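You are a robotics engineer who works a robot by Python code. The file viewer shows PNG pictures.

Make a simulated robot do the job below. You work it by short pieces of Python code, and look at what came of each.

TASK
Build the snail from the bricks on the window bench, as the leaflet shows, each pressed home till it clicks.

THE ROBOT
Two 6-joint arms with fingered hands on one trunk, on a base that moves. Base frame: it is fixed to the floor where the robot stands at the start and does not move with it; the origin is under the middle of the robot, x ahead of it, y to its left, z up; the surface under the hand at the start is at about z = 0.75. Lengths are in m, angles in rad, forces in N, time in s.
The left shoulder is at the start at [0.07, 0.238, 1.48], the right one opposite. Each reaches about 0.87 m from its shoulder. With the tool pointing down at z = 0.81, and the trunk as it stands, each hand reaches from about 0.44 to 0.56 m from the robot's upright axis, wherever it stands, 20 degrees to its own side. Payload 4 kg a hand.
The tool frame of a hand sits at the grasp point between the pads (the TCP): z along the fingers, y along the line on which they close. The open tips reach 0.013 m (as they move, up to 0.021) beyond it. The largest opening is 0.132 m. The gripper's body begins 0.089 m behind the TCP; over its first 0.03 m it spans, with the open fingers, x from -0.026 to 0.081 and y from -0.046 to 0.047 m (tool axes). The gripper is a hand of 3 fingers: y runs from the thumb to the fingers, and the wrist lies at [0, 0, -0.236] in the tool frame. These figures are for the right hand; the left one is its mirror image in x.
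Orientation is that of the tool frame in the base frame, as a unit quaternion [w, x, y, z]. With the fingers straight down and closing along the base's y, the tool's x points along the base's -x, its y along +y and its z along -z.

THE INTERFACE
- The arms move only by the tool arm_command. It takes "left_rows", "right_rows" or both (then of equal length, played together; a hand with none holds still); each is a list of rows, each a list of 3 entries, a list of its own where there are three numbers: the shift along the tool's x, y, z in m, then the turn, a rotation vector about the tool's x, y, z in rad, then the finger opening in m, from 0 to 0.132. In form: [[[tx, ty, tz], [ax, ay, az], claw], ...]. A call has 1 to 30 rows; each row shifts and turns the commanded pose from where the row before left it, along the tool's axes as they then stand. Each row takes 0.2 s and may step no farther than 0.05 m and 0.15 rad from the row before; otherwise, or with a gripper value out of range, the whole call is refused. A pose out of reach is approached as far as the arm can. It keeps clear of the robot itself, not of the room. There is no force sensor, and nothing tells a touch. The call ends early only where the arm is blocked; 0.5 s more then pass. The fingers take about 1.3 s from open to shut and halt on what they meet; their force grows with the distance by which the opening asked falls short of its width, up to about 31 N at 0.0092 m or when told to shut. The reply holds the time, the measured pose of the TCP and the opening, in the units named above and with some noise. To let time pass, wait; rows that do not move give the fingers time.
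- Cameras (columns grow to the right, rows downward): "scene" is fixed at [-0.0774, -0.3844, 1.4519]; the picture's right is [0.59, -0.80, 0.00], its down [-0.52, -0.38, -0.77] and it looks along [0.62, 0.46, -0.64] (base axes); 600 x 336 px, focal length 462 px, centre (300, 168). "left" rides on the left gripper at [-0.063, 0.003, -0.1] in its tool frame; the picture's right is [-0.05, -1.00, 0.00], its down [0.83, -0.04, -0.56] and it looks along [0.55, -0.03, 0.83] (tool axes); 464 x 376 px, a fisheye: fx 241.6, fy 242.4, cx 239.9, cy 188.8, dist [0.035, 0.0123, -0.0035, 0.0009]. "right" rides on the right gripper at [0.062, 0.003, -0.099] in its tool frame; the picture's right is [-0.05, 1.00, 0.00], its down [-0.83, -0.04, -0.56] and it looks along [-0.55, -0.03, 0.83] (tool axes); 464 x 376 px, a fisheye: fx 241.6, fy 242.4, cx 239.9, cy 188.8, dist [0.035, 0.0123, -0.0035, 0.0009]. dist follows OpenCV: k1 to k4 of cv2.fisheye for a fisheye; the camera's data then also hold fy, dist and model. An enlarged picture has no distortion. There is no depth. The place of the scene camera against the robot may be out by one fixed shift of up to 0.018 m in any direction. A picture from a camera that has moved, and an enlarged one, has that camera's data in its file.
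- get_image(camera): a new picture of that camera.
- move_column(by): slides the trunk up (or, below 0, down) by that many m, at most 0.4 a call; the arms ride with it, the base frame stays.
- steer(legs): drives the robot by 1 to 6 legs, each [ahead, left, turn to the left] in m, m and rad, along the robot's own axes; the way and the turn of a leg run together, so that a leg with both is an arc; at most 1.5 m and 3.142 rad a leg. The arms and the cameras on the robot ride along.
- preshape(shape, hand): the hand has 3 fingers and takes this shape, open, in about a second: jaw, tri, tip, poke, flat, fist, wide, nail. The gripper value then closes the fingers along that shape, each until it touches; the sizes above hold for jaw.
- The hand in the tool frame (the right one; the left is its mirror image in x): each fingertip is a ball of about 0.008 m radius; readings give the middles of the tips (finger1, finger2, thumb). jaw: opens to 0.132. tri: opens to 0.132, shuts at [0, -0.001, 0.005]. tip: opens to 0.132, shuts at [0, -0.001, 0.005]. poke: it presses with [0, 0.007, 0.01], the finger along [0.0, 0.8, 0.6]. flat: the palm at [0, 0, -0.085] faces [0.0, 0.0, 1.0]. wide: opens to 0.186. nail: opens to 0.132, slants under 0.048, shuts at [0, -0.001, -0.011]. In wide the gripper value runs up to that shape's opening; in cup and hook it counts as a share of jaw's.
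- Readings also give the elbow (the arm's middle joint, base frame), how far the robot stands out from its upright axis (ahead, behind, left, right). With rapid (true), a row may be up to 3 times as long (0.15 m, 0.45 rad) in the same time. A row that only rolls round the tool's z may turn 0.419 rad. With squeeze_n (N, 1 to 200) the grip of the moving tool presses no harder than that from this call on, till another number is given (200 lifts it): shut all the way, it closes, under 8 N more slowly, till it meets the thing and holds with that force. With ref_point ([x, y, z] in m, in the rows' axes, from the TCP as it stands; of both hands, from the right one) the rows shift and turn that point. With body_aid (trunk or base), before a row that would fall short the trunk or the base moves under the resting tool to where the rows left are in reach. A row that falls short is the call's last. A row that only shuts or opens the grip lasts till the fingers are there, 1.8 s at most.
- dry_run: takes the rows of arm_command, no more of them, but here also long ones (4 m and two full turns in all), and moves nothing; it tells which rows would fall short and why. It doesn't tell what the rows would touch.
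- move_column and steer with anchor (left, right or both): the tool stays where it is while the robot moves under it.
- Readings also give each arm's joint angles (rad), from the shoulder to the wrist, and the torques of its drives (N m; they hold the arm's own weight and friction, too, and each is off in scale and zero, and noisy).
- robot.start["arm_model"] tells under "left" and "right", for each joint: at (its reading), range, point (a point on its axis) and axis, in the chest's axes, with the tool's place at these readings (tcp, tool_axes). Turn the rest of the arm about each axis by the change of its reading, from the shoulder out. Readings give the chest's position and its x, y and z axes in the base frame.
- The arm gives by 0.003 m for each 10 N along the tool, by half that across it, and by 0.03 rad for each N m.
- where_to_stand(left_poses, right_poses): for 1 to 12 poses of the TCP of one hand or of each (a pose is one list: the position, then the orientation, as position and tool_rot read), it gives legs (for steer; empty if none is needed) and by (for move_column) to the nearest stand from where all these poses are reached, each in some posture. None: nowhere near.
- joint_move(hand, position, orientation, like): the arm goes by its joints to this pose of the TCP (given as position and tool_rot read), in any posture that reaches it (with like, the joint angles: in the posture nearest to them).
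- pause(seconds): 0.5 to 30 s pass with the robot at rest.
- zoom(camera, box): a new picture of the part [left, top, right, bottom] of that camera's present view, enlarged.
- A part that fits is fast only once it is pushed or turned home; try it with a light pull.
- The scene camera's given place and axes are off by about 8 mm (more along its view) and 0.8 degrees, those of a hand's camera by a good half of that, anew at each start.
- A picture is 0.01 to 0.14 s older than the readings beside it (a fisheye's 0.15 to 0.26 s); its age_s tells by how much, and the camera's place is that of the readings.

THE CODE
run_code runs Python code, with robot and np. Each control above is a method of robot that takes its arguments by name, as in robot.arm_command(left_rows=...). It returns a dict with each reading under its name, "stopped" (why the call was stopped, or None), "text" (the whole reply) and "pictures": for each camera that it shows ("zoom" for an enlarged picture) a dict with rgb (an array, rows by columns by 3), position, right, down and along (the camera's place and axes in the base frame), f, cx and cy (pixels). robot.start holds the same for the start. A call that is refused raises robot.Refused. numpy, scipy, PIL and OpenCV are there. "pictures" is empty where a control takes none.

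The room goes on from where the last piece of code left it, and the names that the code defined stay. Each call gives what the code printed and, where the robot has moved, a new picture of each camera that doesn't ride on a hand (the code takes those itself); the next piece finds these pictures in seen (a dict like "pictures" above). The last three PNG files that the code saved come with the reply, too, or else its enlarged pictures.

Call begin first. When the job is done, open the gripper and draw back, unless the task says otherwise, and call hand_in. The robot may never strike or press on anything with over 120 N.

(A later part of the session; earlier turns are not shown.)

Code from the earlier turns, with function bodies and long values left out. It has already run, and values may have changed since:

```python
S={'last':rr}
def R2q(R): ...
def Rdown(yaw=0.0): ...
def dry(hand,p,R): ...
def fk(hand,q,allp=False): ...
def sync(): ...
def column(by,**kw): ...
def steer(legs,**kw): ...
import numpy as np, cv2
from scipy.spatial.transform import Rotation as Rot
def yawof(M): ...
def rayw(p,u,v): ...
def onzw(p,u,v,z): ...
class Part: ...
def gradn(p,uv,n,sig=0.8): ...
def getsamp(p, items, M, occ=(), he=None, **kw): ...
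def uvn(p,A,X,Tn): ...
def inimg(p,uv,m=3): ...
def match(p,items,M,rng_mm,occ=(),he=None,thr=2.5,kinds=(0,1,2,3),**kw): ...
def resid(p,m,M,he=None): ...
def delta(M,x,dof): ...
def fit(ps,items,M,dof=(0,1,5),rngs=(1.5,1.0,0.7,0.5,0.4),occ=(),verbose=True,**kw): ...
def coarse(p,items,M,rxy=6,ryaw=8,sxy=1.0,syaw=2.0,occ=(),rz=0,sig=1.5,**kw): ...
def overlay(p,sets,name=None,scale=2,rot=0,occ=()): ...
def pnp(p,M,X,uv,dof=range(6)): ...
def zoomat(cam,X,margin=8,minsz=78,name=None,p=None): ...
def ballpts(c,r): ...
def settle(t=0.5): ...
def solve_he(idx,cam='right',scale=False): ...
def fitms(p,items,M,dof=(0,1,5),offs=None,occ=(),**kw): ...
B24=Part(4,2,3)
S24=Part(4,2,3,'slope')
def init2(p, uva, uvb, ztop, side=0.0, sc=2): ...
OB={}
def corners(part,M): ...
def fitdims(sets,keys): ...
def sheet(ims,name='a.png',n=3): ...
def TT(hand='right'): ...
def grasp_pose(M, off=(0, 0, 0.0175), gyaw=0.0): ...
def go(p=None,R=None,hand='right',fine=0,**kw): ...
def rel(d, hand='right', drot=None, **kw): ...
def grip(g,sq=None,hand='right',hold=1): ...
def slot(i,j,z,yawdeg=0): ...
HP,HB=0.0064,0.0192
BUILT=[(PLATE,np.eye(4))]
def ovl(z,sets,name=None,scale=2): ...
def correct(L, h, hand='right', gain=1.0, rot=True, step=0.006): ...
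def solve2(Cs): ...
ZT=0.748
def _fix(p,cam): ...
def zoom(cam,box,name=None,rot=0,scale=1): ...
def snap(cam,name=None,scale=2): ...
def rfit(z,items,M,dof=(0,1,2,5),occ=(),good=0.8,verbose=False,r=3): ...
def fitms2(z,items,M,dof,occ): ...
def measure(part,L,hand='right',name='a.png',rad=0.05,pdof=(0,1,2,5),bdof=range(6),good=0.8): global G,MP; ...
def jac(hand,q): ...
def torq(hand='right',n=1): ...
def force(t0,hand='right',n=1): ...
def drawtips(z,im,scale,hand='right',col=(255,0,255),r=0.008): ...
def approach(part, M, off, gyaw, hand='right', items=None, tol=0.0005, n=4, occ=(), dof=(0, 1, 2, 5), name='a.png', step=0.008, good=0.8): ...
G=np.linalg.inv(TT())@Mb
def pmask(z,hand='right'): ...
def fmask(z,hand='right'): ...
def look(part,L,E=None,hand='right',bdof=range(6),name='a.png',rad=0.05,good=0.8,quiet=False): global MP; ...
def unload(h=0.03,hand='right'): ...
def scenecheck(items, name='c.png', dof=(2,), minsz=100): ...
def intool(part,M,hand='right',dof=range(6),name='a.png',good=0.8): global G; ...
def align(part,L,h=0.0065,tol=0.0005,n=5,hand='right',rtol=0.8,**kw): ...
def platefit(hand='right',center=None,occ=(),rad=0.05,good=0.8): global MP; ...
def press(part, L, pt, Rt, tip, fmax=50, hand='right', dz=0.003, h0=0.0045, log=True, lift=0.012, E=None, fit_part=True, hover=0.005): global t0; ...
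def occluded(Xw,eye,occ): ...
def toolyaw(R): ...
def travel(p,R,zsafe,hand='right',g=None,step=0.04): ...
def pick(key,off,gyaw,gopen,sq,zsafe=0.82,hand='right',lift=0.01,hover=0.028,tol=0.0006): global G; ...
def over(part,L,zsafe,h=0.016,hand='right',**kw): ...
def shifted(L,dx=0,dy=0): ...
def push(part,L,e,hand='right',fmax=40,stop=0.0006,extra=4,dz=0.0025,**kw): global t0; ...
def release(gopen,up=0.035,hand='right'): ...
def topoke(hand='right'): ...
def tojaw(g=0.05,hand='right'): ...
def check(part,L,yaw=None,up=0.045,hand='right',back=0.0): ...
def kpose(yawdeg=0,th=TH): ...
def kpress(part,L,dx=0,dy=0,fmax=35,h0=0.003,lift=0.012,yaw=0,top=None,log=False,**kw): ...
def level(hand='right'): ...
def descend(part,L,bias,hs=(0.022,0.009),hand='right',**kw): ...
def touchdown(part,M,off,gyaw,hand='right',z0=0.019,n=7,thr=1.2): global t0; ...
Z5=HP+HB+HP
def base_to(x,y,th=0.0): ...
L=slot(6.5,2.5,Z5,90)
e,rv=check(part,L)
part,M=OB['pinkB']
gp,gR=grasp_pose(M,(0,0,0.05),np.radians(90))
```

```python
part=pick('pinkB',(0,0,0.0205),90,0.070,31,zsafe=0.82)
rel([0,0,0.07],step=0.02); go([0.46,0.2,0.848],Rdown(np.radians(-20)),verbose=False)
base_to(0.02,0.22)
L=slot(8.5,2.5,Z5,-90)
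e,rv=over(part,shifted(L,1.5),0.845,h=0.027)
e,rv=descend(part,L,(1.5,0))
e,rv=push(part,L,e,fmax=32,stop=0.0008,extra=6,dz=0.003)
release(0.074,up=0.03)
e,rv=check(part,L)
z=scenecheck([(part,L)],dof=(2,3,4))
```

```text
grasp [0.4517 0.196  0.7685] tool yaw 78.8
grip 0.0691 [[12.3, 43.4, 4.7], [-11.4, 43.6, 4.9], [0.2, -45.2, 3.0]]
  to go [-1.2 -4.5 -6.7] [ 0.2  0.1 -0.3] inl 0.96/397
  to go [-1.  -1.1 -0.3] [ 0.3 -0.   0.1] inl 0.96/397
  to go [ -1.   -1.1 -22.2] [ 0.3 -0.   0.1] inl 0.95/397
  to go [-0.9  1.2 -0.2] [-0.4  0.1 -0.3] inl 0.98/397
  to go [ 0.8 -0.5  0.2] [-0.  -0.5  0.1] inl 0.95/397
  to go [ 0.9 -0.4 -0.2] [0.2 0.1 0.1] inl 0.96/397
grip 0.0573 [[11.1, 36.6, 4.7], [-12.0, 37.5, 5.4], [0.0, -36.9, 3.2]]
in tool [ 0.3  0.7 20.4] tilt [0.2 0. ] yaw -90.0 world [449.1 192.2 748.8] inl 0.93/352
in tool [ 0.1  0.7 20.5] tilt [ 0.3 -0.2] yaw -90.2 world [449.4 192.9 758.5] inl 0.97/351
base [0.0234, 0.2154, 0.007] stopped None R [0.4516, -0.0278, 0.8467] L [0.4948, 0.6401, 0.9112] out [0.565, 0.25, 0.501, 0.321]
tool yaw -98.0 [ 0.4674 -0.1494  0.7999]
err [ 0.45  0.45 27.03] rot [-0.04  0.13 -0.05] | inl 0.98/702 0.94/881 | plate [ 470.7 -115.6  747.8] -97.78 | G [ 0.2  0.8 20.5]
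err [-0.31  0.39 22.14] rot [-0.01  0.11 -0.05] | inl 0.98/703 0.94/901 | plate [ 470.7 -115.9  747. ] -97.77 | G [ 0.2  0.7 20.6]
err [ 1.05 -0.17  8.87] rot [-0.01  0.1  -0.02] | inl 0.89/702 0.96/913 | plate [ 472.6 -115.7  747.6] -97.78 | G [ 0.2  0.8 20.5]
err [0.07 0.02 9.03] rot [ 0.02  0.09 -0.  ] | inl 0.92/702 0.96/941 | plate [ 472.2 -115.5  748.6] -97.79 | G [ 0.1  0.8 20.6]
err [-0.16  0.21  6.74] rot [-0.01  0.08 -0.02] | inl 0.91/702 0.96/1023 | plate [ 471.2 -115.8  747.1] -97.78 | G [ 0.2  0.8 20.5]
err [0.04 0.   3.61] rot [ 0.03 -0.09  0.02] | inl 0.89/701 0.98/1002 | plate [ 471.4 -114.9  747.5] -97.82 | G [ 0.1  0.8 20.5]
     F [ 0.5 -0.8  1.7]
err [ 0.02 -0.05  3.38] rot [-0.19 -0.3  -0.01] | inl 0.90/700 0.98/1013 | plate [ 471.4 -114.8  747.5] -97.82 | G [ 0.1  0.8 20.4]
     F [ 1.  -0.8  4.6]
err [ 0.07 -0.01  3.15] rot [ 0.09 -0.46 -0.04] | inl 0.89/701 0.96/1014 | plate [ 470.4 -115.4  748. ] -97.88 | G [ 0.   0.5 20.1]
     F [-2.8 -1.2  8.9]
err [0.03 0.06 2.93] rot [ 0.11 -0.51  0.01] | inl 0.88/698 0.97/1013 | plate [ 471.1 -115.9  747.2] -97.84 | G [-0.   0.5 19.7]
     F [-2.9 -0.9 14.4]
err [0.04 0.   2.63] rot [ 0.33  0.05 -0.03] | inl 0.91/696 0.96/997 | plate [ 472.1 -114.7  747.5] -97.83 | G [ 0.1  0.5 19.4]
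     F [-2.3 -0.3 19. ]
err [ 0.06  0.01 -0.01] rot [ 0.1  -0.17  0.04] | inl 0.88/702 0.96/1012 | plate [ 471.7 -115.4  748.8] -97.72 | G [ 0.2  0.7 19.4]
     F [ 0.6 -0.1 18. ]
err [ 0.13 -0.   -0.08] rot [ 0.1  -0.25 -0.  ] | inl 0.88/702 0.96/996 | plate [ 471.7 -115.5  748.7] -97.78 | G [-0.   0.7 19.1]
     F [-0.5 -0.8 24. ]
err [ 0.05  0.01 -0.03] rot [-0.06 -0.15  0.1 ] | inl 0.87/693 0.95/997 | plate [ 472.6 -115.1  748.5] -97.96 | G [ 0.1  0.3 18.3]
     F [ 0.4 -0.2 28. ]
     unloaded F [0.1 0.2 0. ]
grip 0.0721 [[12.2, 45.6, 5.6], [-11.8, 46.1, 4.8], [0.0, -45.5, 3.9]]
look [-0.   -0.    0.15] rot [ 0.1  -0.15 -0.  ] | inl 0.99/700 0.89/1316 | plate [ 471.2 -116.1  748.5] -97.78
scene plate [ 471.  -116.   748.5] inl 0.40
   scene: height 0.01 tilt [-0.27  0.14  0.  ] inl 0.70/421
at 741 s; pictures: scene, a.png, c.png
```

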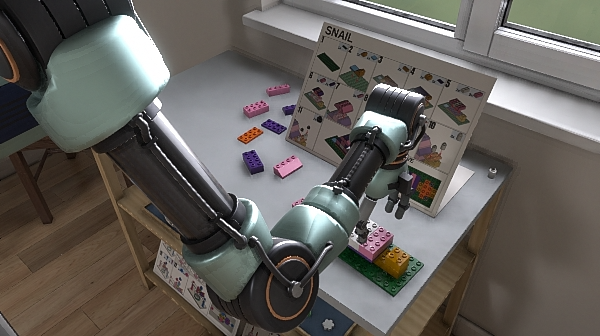

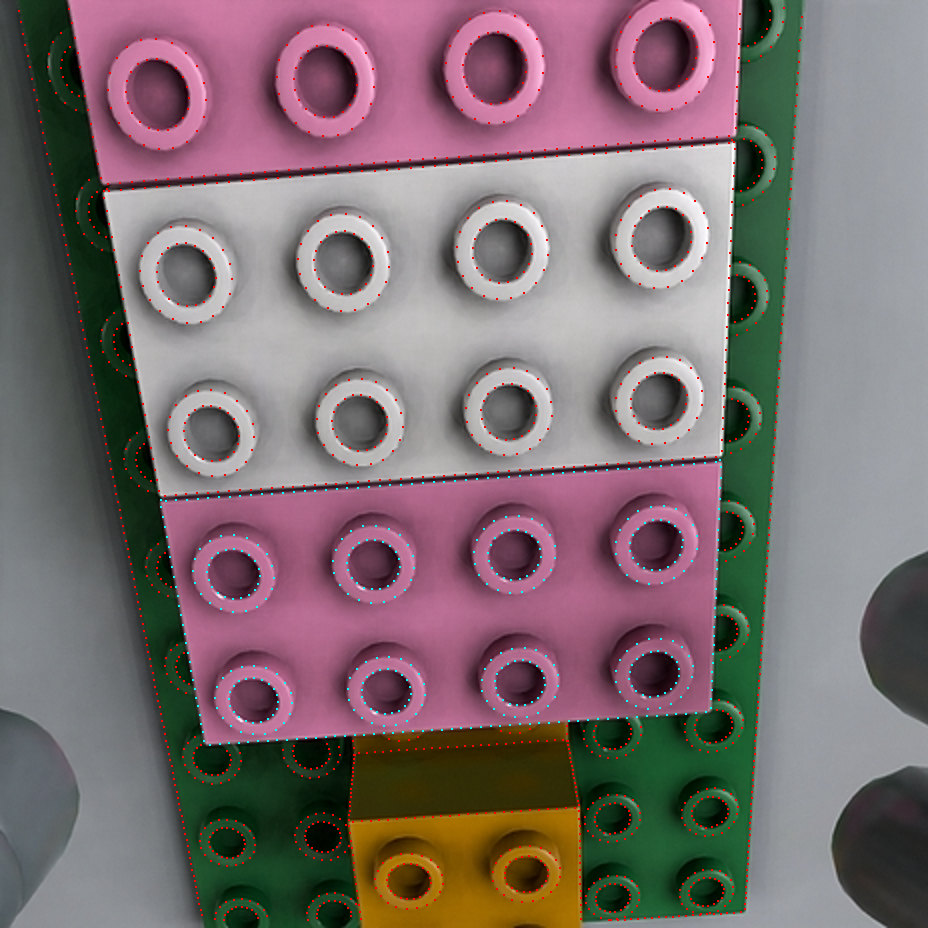

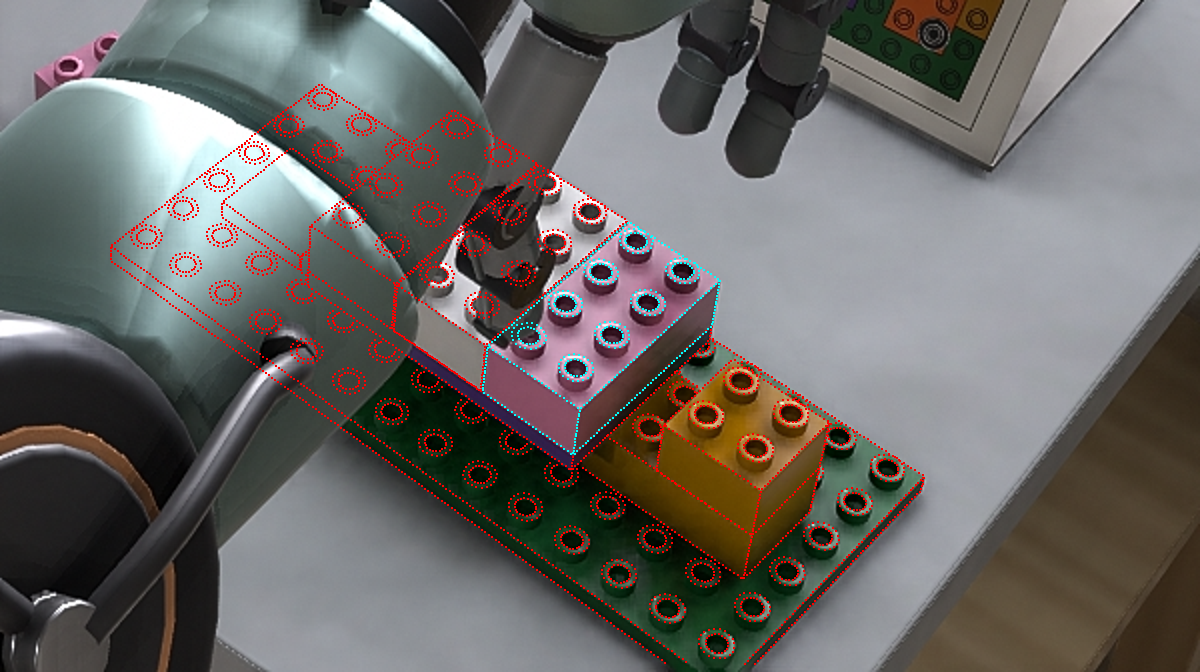

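```python
BUILT.append((B24,L))
go([0.47,-0.03,0.86],Rdown(0),verbose=False)
ch=np.array(S['last']['chest position']); CR=np.array(S['last']['chest axes']).T
print(S['last']['left_joint angles'])
for q in ([-0.3,0.25,0,2.2,0.3,-0.6,1.6],[-0.2,0.3,0,2.3,0.3,0.3,1.6],[-0.4,0.25,0,2.35,0.0,0.6,1.6]):
    pp,RR,pts=fk('left',q,True); print(q,'tcp',pp.round(3),'z',RR[:,2].round(2),'elbow',pts[3].round(3),'wrist',pts[5].round(3))
q=[-0.2,0.3,0,2.3,0.3,0.3,1.6]; pp,RR=fk('left',q)
print(dry('left',ch+CR@pp,CR@RR))
```

```text
[0.264, 0.588, 0.0, 1.653, 0.602, -1.897, 1.621]
[-0.3, 0.25, 0, 2.2, 0.3, -0.6, 1.6] tcp [ 0.533  0.235 -0.302] z [ 0.94 -0.17 -0.28] elbow [ 0.003  0.316 -0.305] wrist [ 0.31   0.276 -0.235]
[-0.2, 0.3, 0, 2.3, 0.3, 0.3, 1.6] tcp [ 0.481  0.236 -0.01 ] z [ 0.68 -0.17  0.72] elbow [ 0.035  0.331 -0.305] wrist [ 0.32   0.275 -0.179]
[-0.4, 0.25, 0, 2.35, 0.0, 0.6, 1.6] tcp [ 0.403  0.208 -0.023] z [ 0.54 -0.24  0.8 ] elbow [-0.027  0.316 -0.297] wrist [ 0.275  0.266 -0.213]
left hand would fall short: row 3, 4, 5, 6, 7, 8 (row 3: the arm can't take that pose from this posture; short by 0.052 m and 0.279 rad; another posture of the arm reaches the last pose; with body_aid the robot looks for a place from which the rows are in reach)
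left fingertips at the last pose, as now bent (base frame): [[0.515, 0.534, 1.322], [0.532, 0.53, 1.305], [0.49, 0.387, 1.311]]
at 745 s; pictures: scene
```

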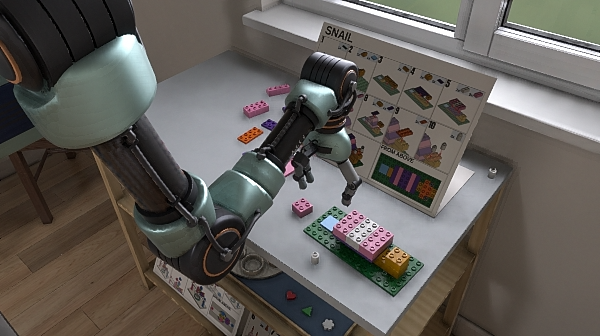

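```python
grip(0.03,hand='left')
q=[-0.2,0.3,0,2.3,0.3,0.9,1.6]; pp,RR=fk('left',q); print(pp)
r=robot.joint_move(hand='left',position=(ch+CR@pp).tolist(),orientation=R2q(CR@RR),like=q); S['last']=r; sync()
print(r['stopped'],r['left_position'],r['left_joint angles'],r['left_elbow'],r['stands out'])
base_to(0.08,0.60)
column(-0.05)
go([0.66,0.37,0.84],Rdown(0),g=0.12); settle()
p=snap('right','r.png'); pA=p
```

```text
grip 0.029 [[-11.7, 21.9, 4.9], [11.9, 22.6, 5.0], [0.2, -23.6, 4.0]]
[0.3585 0.2596 0.0537]
None [0.3801, 0.4819, 1.3729] [-0.208, 0.304, 0.0, 2.316, 0.302, 0.895, 1.593] [0.056, 0.5525, 1.0149] [0.486, 0.25, 0.397, 0.328]
base [0.0829, 0.611, 0.01] stopped None R [0.5282, 0.3627, 0.8573] L [0.4384, 0.8735, 1.3724] out [0.486, 0.251, 0.398, 0.327]
chest [0.0816, 0.6097, 1.2693] stopped None R [0.5271, 0.3616, 0.8074] L [0.4371, 0.8741, 1.3234]
right at [0.6589 0.3698 0.8407] err mm [-1.1 -0.2  0.7] rot err [ 0.004  0.    -0.002] grip 0.1202 t 757.9
at 758 s; pictures: scene, r.png
```

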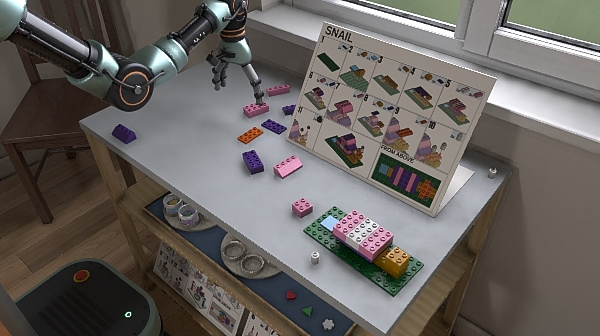

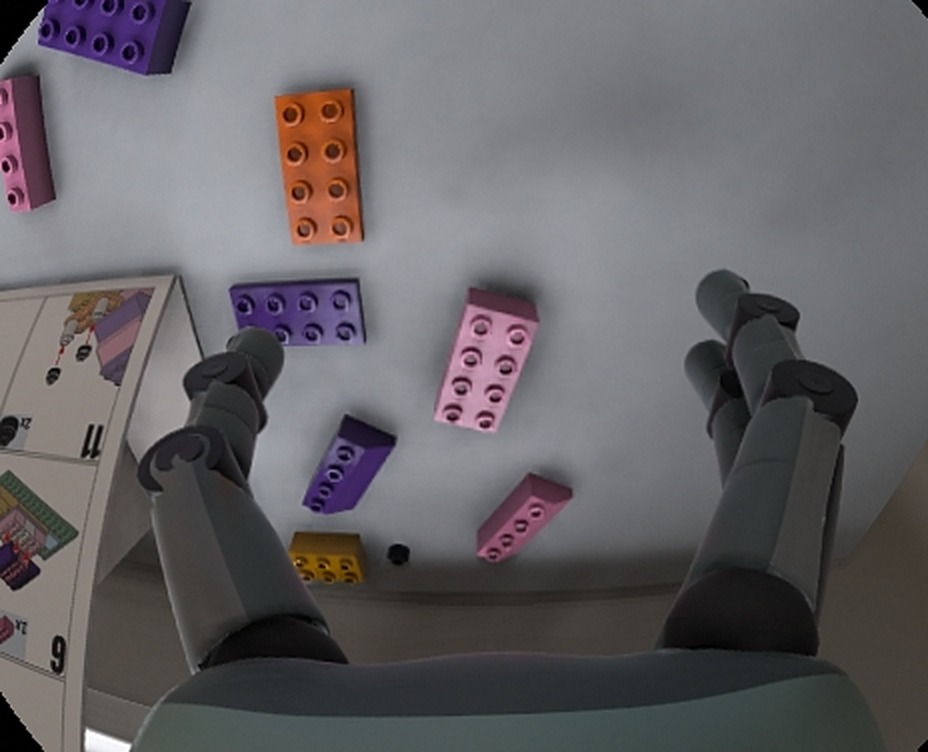

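```python
go([0.66,0.40,0.80],Rdown(np.radians(-70)),verbose=False); settle(); pB=snap('right','a.png')
go([0.60,0.40,0.88],Rdown(np.radians(-70)),verbose=False); settle(); pC=snap('right','b.png')
zs_=zoom('scene',[215,0,345,73],'c.png',0,2)
```

```text
STOPPED: None ['right hand out of reach, approached as far as the arm can: row 3 (row 3: joint 5 at its end (1 is at the shoulder); short by 0.022 m and 0.0 rad)']
at 763 s; pictures: scene, a.png, b.png, c.png
```

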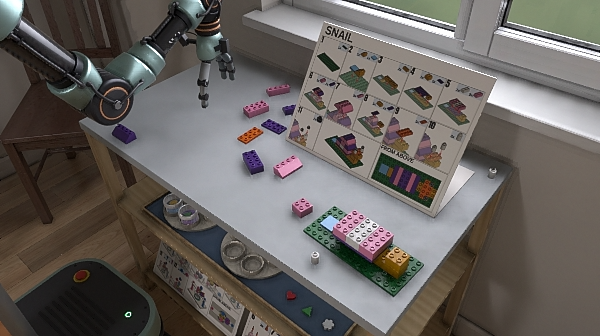

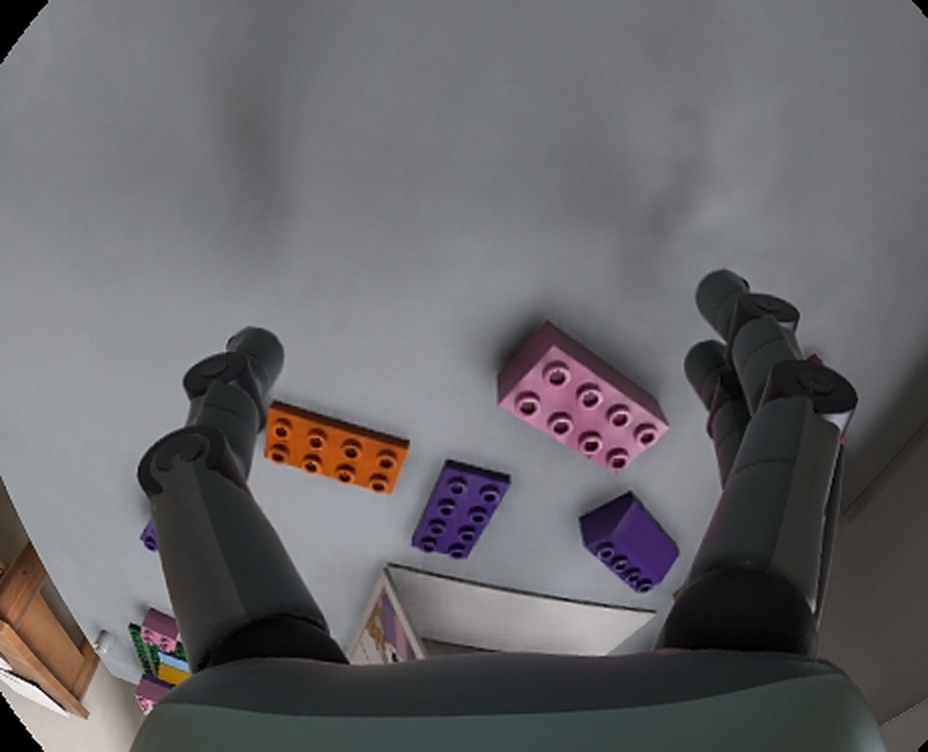

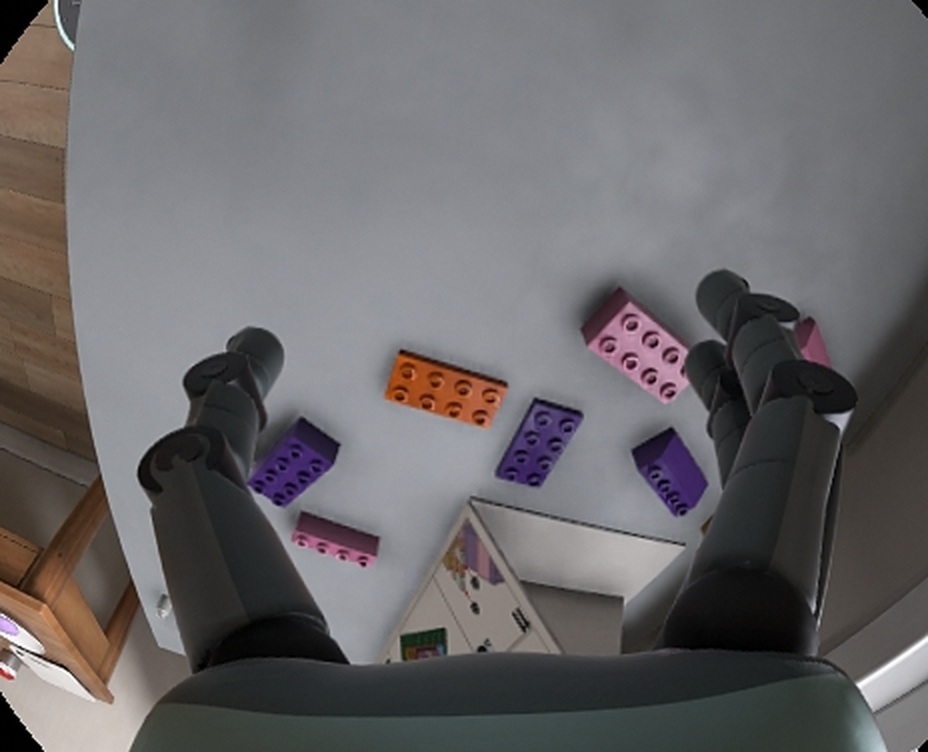

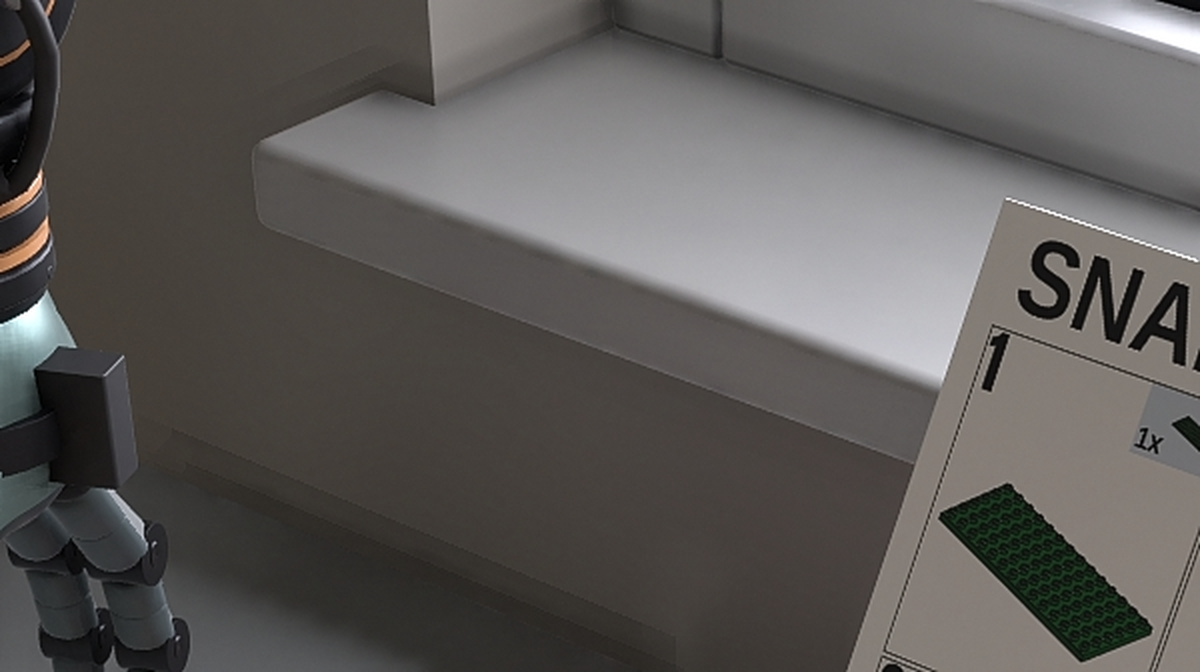

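```python
def lineplane(p,a,b,sc=2):
    o,d1=rayw(p,a[0]/sc,a[1]/sc); _,d2=rayw(p,b[0]/sc,b[1]/sc); n=np.cross(d1,d2); return o,n/np.linalg.norm(n)
def hit(p,uv,pl,sc=2):
    o,d=rayw(p,uv[0]/sc,uv[1]/sc); return o+d*((pl[0]-o)@pl[1])/(d@pl[1])
plo=lineplane(zs_,(265,225),(912,463))
print('lower edge',[hit(pC,uv,plo).round(3) for uv in ((852,678),(925,628))])
plt_=lineplane(zs_,(258,148),(938,388))
print('upper edge',[hit(pC,uv,plt_).round(3) for uv in ((872,700),(925,662))])
print('bench back',[onzw(pA,u/2,v/2,ZT).round(3) for u,v in ((400,593),(650,588))])
print('leaflet foot',onzw(pC,470/2,498/2,ZT).round(3),onzw(pC,685/2,546/2,ZT).round(3))
print('black1',onzw(pA,398/2,552/2,ZT+0.005).round(4))
ROOM=dict()
```

```text
lower edge [array([0.842, 0.301, 0.914]), array([0.845, 0.349, 0.914])]
upper edge [array([0.862, 0.294, 0.927]), array([0.869, 0.329, 0.924])]
bench back [array([0.927, 0.29 , 0.748]), array([0.944, 0.492, 0.748])]
leaflet foot [0.659 0.22  0.748] [0.849 0.204 0.748]
black1 [0.8643 0.3003 0.753 ]
at 763 s; pictures: none, as the robot has not moved
```

```python
go([0.69,0.37,0.83],Rdown(np.radians(-100)),g=0.072)
column(-0.05,anchor='right')
part=pick('pinkC',(0,0,0.0205),-90,0.070,31,zsafe=0.81)
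print(S['last']['right_joint angles'],S['last']['right_elbow'])
```

```text
right at [0.6894 0.3705 0.831 ] err mm [-0.6  0.5  1. ] rot err [0.007 0.001 0.   ] grip 0.0665 t 764.4
chest [0.0819, 0.6105, 1.2198] stopped None R [0.689, 0.3704, 0.8319] L [0.4375, 0.8735, 1.2721]
grasp [0.7133 0.366  0.7685] tool yaw -109.3
grip 0.0705 [[11.9, 43.1, 5.1], [-12.0, 43.8, 5.5], [0.3, -43.9, 4.8]]
  to go [ 0.   1.8 -8.5] [-0.2  0.3 -0.1] inl 0.98/397
  to go [-1.5  0.1  0.8] [ 0.2 -0.3 -0.1] inl 0.98/397
  to go [ -1.4   0.2 -21.2] [ 0.2 -0.3 -0.1] inl 0.98/397
  to go [0.7 0.8 0.1] [-0.1  0.2 -0.1] inl 0.99/397
  to go [ 0.3 -0.2  0.2] [-0.1  0.2 -0.1] inl 0.99/397
grip 0.0572 [[12.5, 37.0, 5.0], [-12.4, 36.7, 5.6], [0.0, -36.3, 3.2]]
in tool [-0.1  0.2 19.4] tilt [-0.   0.9] yaw 90.2 world [713.4 367.6 747.9] inl 0.94/348
in tool [-0.3  0.2 19.5] tilt [0.1 0.9] yaw 90.2 world [715.3 368.4 759. ] inl 0.99/349
[0.761, 0.021, 0.0, 0.93, 0.019, -1.686, 0.335] [0.3939, 0.3661, 1.0083]
at 776 s; pictures: scene, a.png
```

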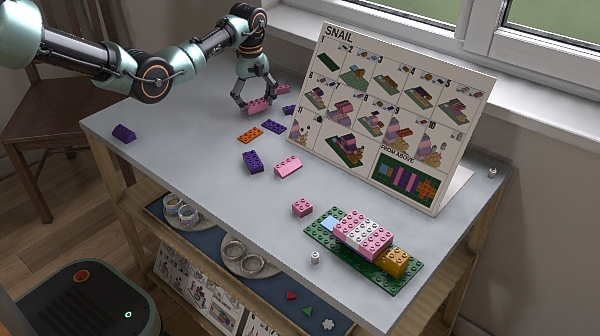

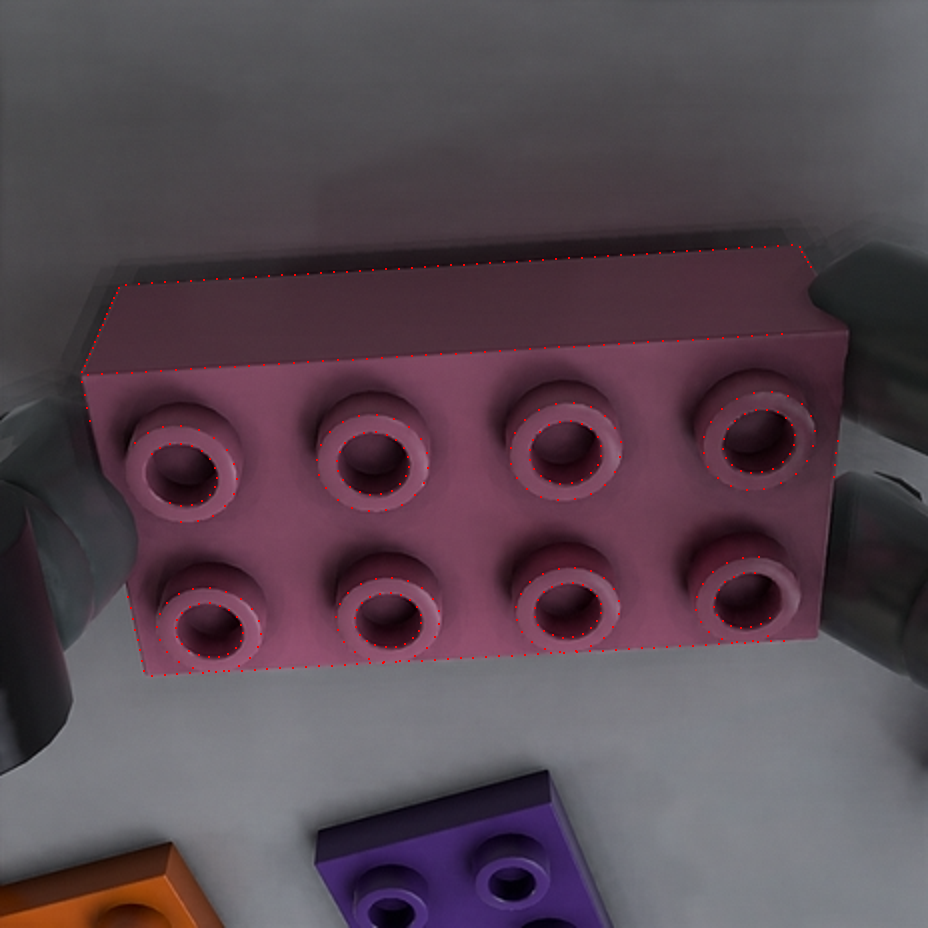

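```python
def home_from_far(bx=0.01,by=0.25,chest=1.35):
    ch=S['last']['chest position']; b=S['last']['robot x, y, heading']
    column(chest-ch[2])
    Rb=Rot.from_euler('z',b[2]).as_matrix()
    go(np.array([b[0],b[1],0])+Rb@[0.46,-0.26,0]+[0,0,0.885],verbose=False)
    if S['bad']: raise RuntimeError('short')
    base_to(bx,by)
rel([0,0,0.03],step=0.015); rel([-0.08,0,0])
home_from_far()
Z6=Z5+HB
L=slot(6.5,2.5,Z6,90)
e,rv=over(part,L,0.86,h=0.014)
e,rv=align(part,L,h=0.0062,n=4,rtol=0.6)
assert not S['slip']
e,rv=push(part,L,e,fmax=32,stop=0.0008,extra=6,dz=0.003)
release(0.074,up=0.03)
e,rv=check(part,L)
z=scenecheck([(part,L)],dof=(2,3,4))
```

```text
chest [0.0809, 0.6098, 1.3508] stopped None R [0.6344, 0.3687, 0.9388] L [0.4393, 0.874, 1.4026]
base [0.0046, 0.2479, 0.009] stopped None R [0.4718, -0.0088, 0.885] L [0.3643, 0.5076, 1.404] out [0.535, 0.255, 0.396, 0.309]
tool yaw -97.6 [ 0.4708 -0.1159  0.8192]
err [ 0.18 -2.43 13.37] rot [ 0.17 -0.17 -0.03] | inl 0.97/695 0.92/1114 | plate [ 471.3 -115.9  747.8] -97.76 | G [-0.2  0.3 19.6]
err [-0.43 -0.2   7.09] rot [-0.15  0.21  0.04] | inl 0.98/695 0.91/1202 | plate [ 470.9 -115.3  748. ] -97.76 | G [-0.2  0.3 19.6]
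err [ 0.06 -0.03  3.34] rot [-0.13  0.02  0.08] | inl 0.97/697 0.91/1214 | plate [ 472.2 -116.6  747.6] -97.8 | G [-0.2  0.3 19.5]
     F [-0.4 -1.   0.7]
err [ 0.07 -0.    3.28] rot [-0.12 -0.08  0.09] | inl 0.97/695 0.92/1216 | plate [ 472.2 -116.5  747.6] -97.74 | G [-0.3  0.4 19.5]
     F [ 0.7 -0.9  2.6]
err [0.05 0.02 3.23] rot [-0.07 -0.    0.1 ] | inl 0.97/694 0.90/1210 | plate [ 472.2 -116.5  747.7] -97.75 | G [-0.2  0.4 19.3]
     F [-0.   0.6  4.8]
err [ 0.05 -0.03  3.12] rot [ 0.02 -0.09  0.1 ] | inl 0.97/692 0.91/1206 | plate [ 471.1 -116.5  748.2] -97.76 | G [-0.2  0.4 19. ]
     F [-0.3 -0.9 10. ]
err [ 0.04 -0.    2.86] rot [ 0.16 -0.16  0.1 ] | inl 0.96/692 0.89/1187 | plate [ 470.3 -117.1  748.2] -97.8 | G [-0.3  0.2 18.7]
     F [-1.8 -0.1 15.1]
err [ 0.07 -0.03  1.25] rot [ 0.16 -0.79  0.11] | inl 0.96/690 0.89/1230 | plate [ 471.6 -114.7  747.4] -97.84 | G [-0.4  0.3 18.6]
     F [ 0.1 -0.8 15.4]
err [ 0.21 -0.01 -0.09] rot [ 0.01 -0.22  0.09] | inl 0.94/691 0.89/1224 | plate [ 471.3 -116.1  747. ] -97.93 | G [-0.4  0.2 18.5]
     F [-0.1 -0.8 18.9]
err [ 0.23  0.03 -0.16] rot [ 0.02 -0.34  0.12] | inl 0.96/691 0.91/1231 | plate [ 471.3 -116.2  747. ] -97.74 | G [-0.5  0.2 18.2]
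     F [-1.3 -1.  23.3]
err [ 0.07 -0.04 -0.05] rot [ 0.11 -0.12  0.08] | inl 0.93/679 0.89/1215 | plate [ 470.7 -116.2  747.9] -97.75 | G [-0.3 -0.  17.3]
     F [-1.3 -0.5 28.9]
     unloaded F [0.7 0.2 3.6]
grip 0.0725 [[11.4, 44.5, 4.6], [-12.6, 45.0, 5.2], [-0.3, -46.0, 4.0]]
look [ 0.    0.   -0.08] rot [-0.01 -0.16 -0.  ] | inl 0.97/794 0.89/1284 | plate [ 466.9 -116.3  747.6] -97.73
scene plate [ 467.9 -115.4  747.6] inl 0.60
   scene: height 0.21 tilt [-0.05  0.14  0.  ] inl 0.69/421
at 803 s; pictures: scene, a.png, c.png
```

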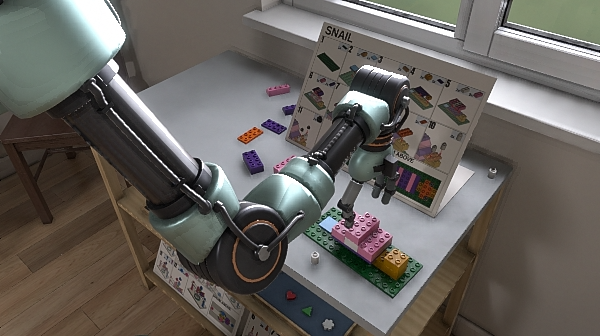

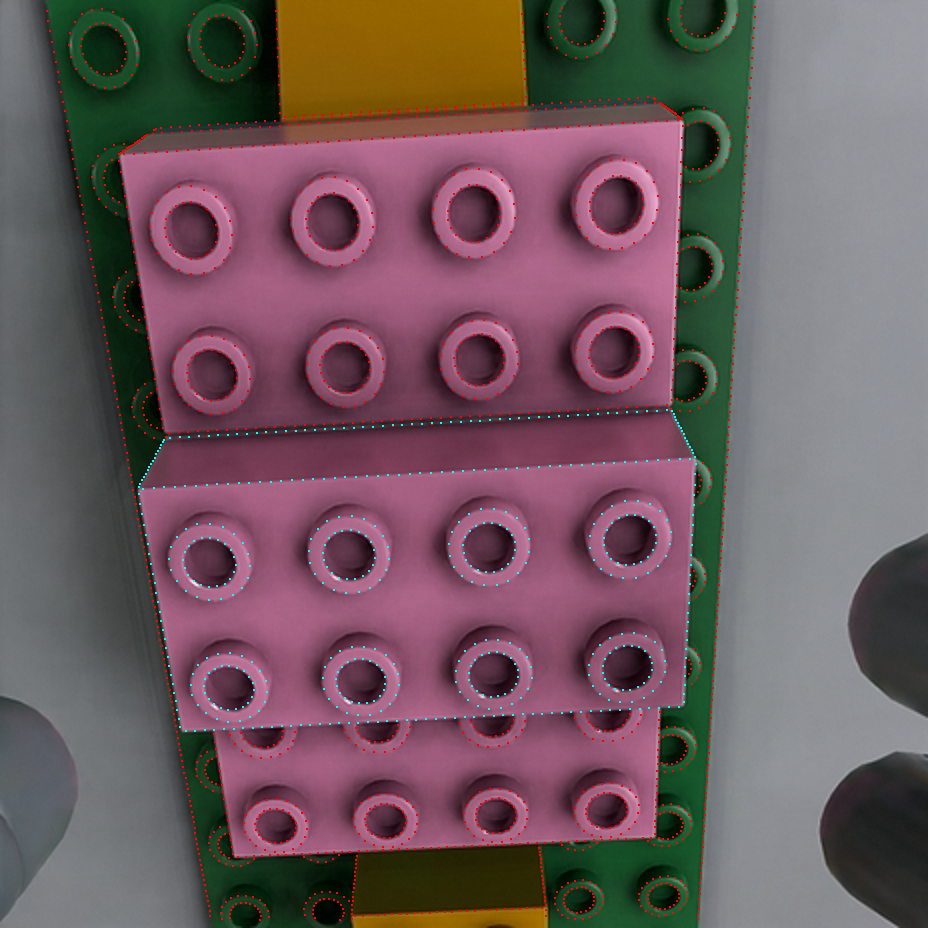

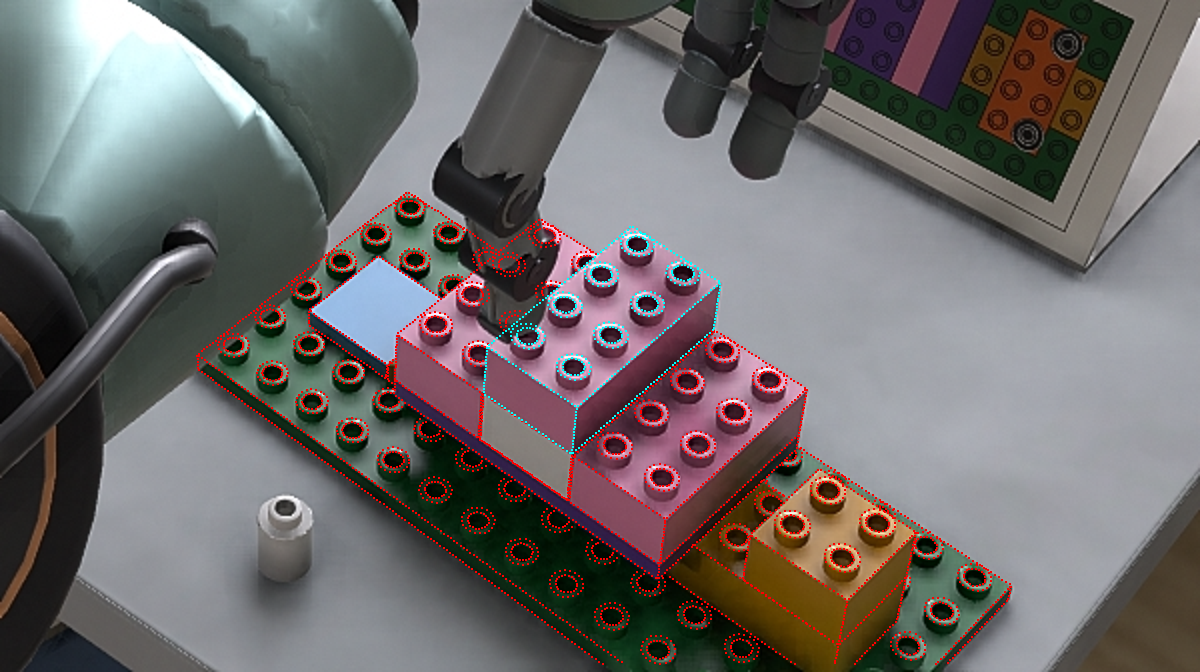

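```python
BUILT.append((B24,L))
go([0.45,-0.01,0.88],Rdown(np.radians(-10)),verbose=False)
base_to(-0.02,0.66,np.radians(15))
go([0.44,0.555,0.82],Rdown(0),g=0.075); settle()
p=snap('right','r.png')
```

```text
base [-0.0195, 0.6605, 0.268] stopped None R [0.4768, 0.5284, 0.8813] L [0.2598, 1.0049, 1.4057] out [0.482, 0.268, 0.396, 0.333]
right at [0.4398 0.5564 0.8187] err mm [-0.2  1.4 -1.3] rot err [0.    0.    0.004] grip 0.073 t 810.0
at 810 s; pictures: scene, r.png
```

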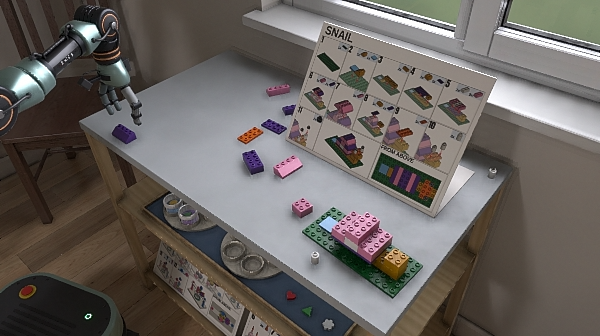

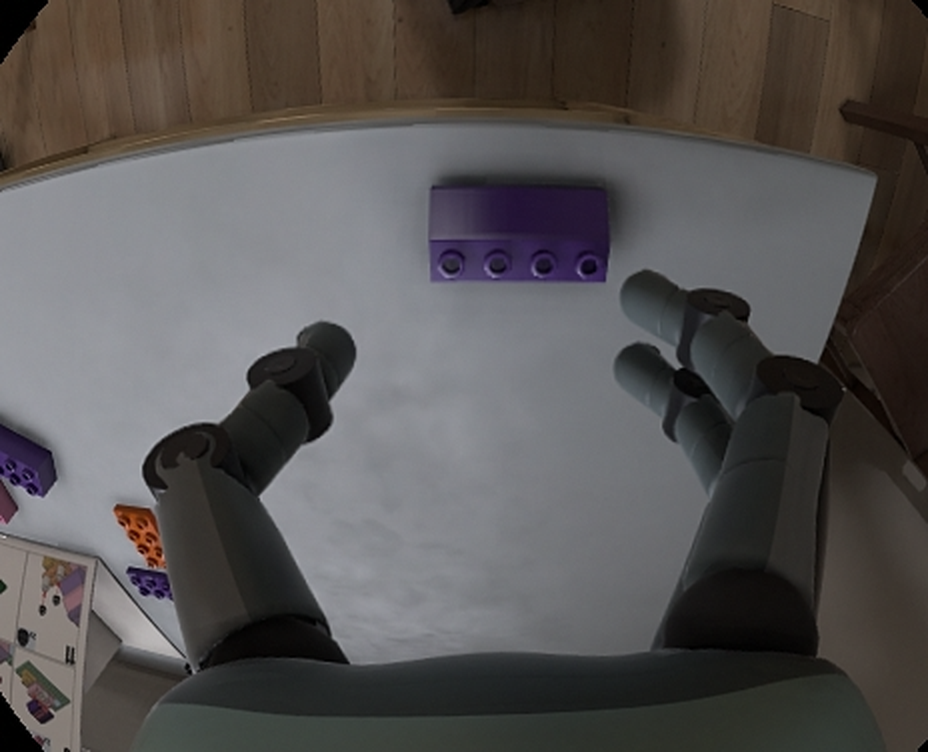

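```python
import inspect
print(list(OB.keys()))
OB['uslopeB']=[S24,init2(p,(451,264),(590,265),0.0232,-0.008)]
p=snap('right')
z=fmask(zoomat('right',corners(*OB['uslopeB']),p=p),'right')
M=rfit(z,S24,OB['uslopeB'][1],dof=(0,1,5)); print(M[:3,3],np.degrees(yawof(M)),fit.q['inl'],fit.q['n'])
ovl(z,[(S24,M)],'a.png')
```

```text
['orA', 'orB', 'oslope', 'tile', 'p46', 'pink22', 'pinkA', 'pinkB', 'or22', 'white', 'purpSpare', 'pslopeA', 'oplate', 'pplate', 'pinkC', 'uslopeA', 'pslopeB', 'or23']
[0.4252 0.57   0.748 ] 87.1397776740995 0.8620689655172413 290
at 810 s; pictures: a.png
```

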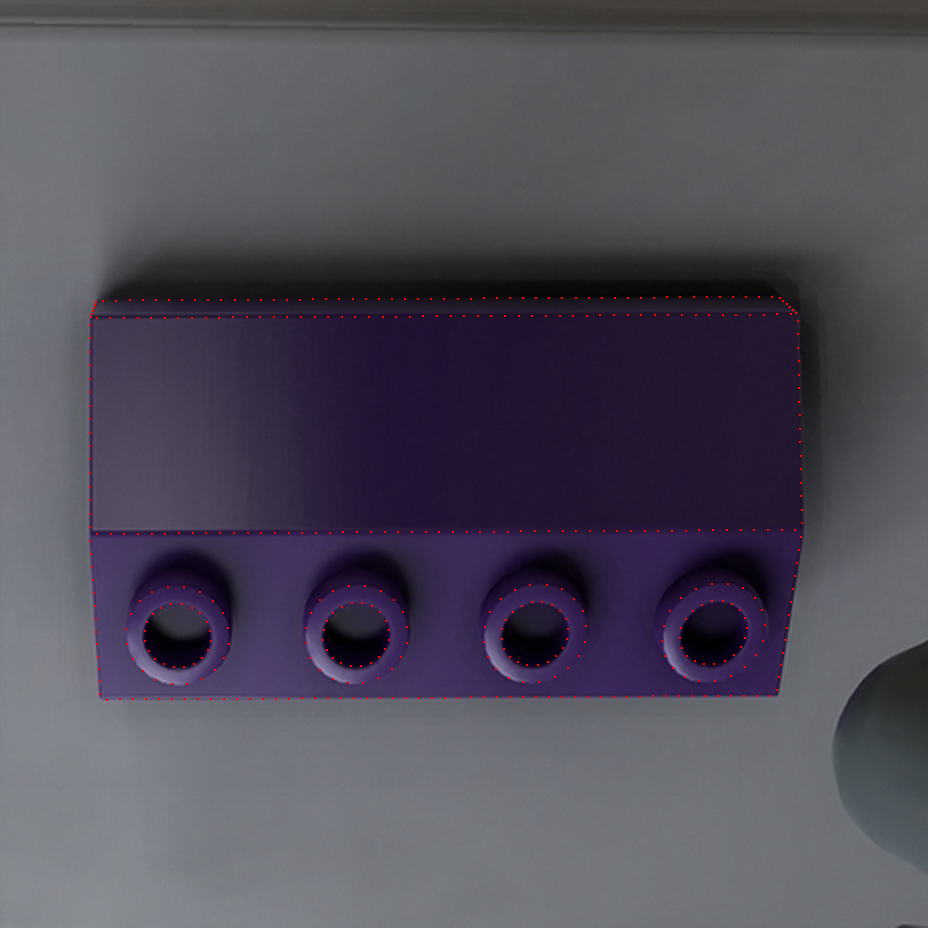

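```python
OB['uslopeB']=[S24,M]
part=pick('uslopeB',(0,-0.0018,0.017),-90,0.074,31,zsafe=0.815)
p=snap('right','b.png')
```

```text
grasp [0.427  0.5699 0.765 ] tool yaw -2.9
grip 0.0731 [[11.4, 44.5, 4.6], [-12.6, 45.0, 5.2], [-0.3, -46.0, 4.0]]
  to go [ 0.1 -1.5 -7.1] [0.  0.  0.1] inl 0.97/290
  to go [ 0.4 -0.2 -1.2] [-0.  -0.1 -0.2] inl 0.95/290
  to go [  0.3  -0.1 -22.9] [-0.  -0.1 -0.2] inl 0.96/290
  to go [ 0.2 -0.1  0.8] [-0.1 -0.1 -0.3] inl 0.95/290
  to go [-0.2 -0.8 -0.1] [0.1 0.2 0.3] inl 0.94/290
  to go [ 0.1 -0.3 -0. ] [ 0.   0.1 -0.3] inl 0.96/290
grip 0.0572 [[12.3, 37.8, 4.9], [-12.4, 37.9, 5.3], [0.3, -38.0, 3.8]]
in tool [ 1.8  0.9 16.2] tilt [-0.2  0.6] yaw 90.5 world [426.  569.9 748.3] inl 0.93/252
in tool [ 1.8  0.9 16.3] tilt [-0.4  0.3] yaw 90.3 world [425.2 571.2 758.7] inl 0.93/252
at 821 s; pictures: scene, a.png, b.png
```

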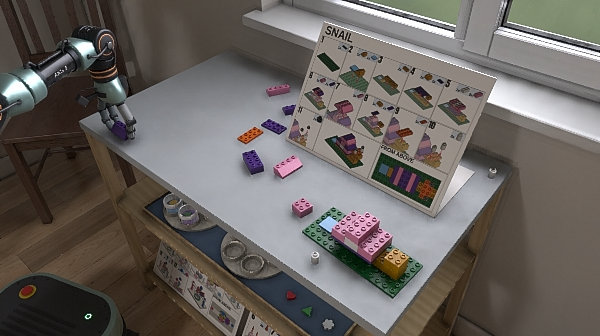

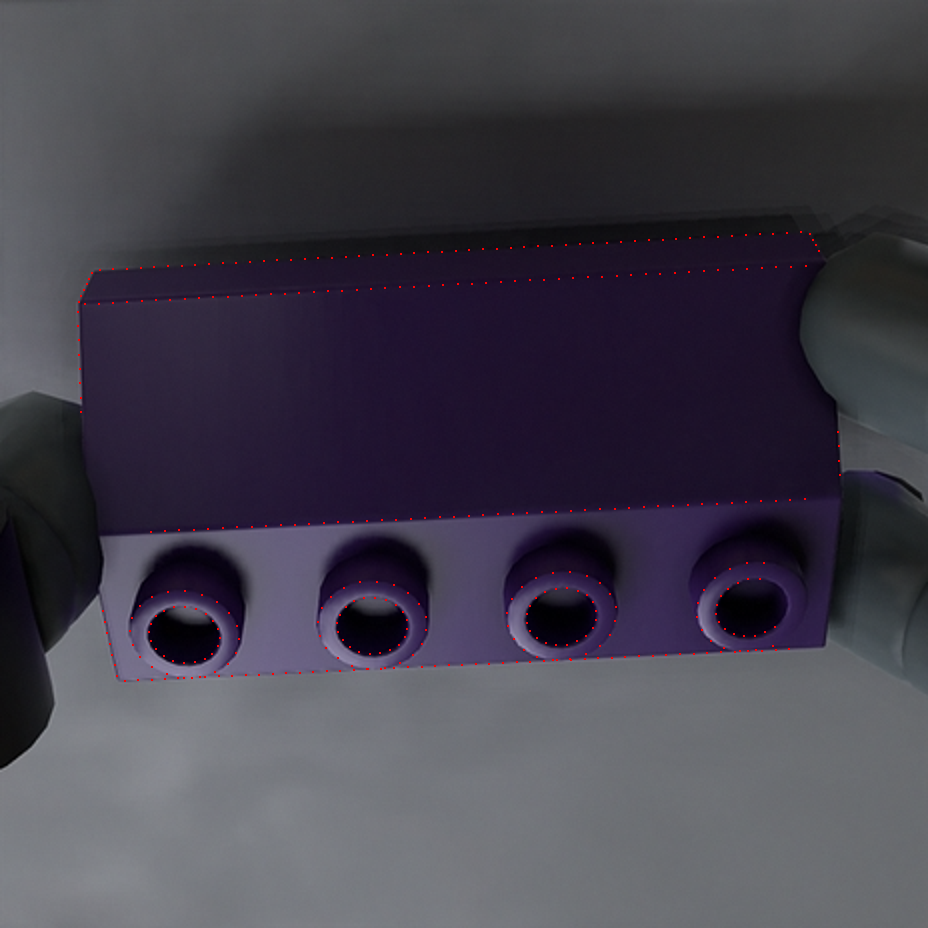

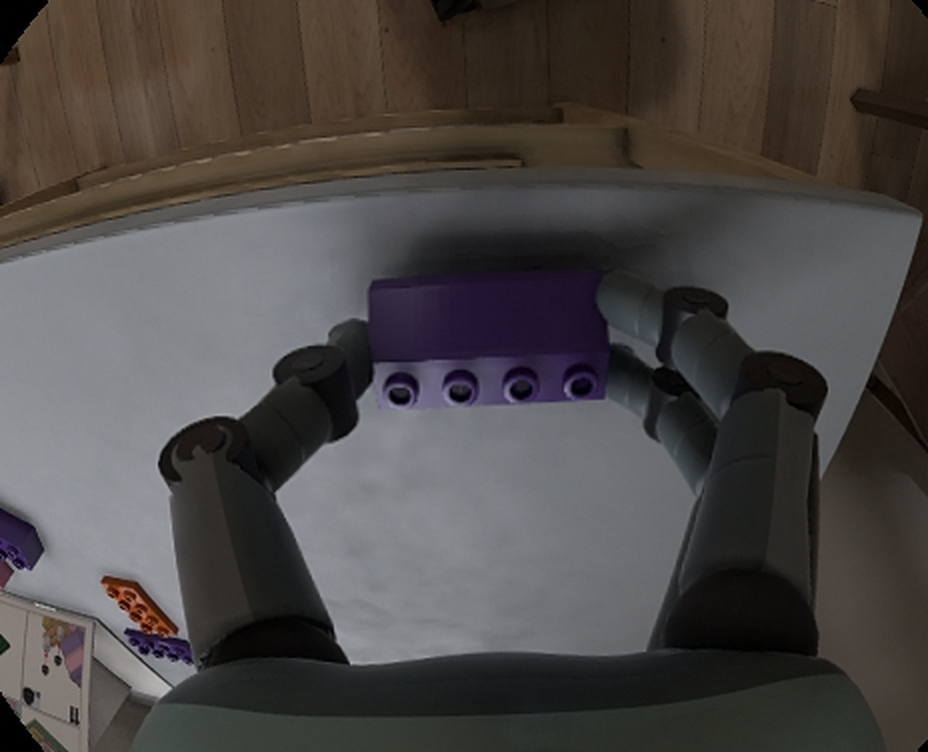

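```python
S['bad']=False
rel([0,0,0.10],step=0.02); settle()
home_from_far(0.01,0.25,1.37)
M=intool(part,TT('right')@G)
L=slot(4.5,2.5,Z6,90)
e,rv=over(part,shifted(L,-1.5),0.885,h=0.03)
```

```text
chest [-0.0176, 0.6609, 1.369] stopped None R [0.4278, 0.5693, 0.8942] L [0.261, 1.0067, 1.4216]
base [0.0092, 0.2507, 0.001] stopped None R [0.4679, -0.0108, 0.885] L [0.3712, 0.5077, 1.4239] out [0.501, 0.253, 0.397, 0.331]
in tool [ 1.8  1.  16.2] tilt [-0.3  0.3] yaw 90.3 world [466.5  -9.3 868.8] inl 0.97/252
tool yaw -97.4 [ 0.4702 -0.0847  0.815 ]
err [ 0.19  0.06 29.62] rot [-0.1   0.05 -0.04] | inl 0.85/507 0.89/971 | plate [ 466.9 -116.   747.2] -97.74 | G [ 1.7  0.9 16.4]
at 833 s; pictures: scene, a.png
```

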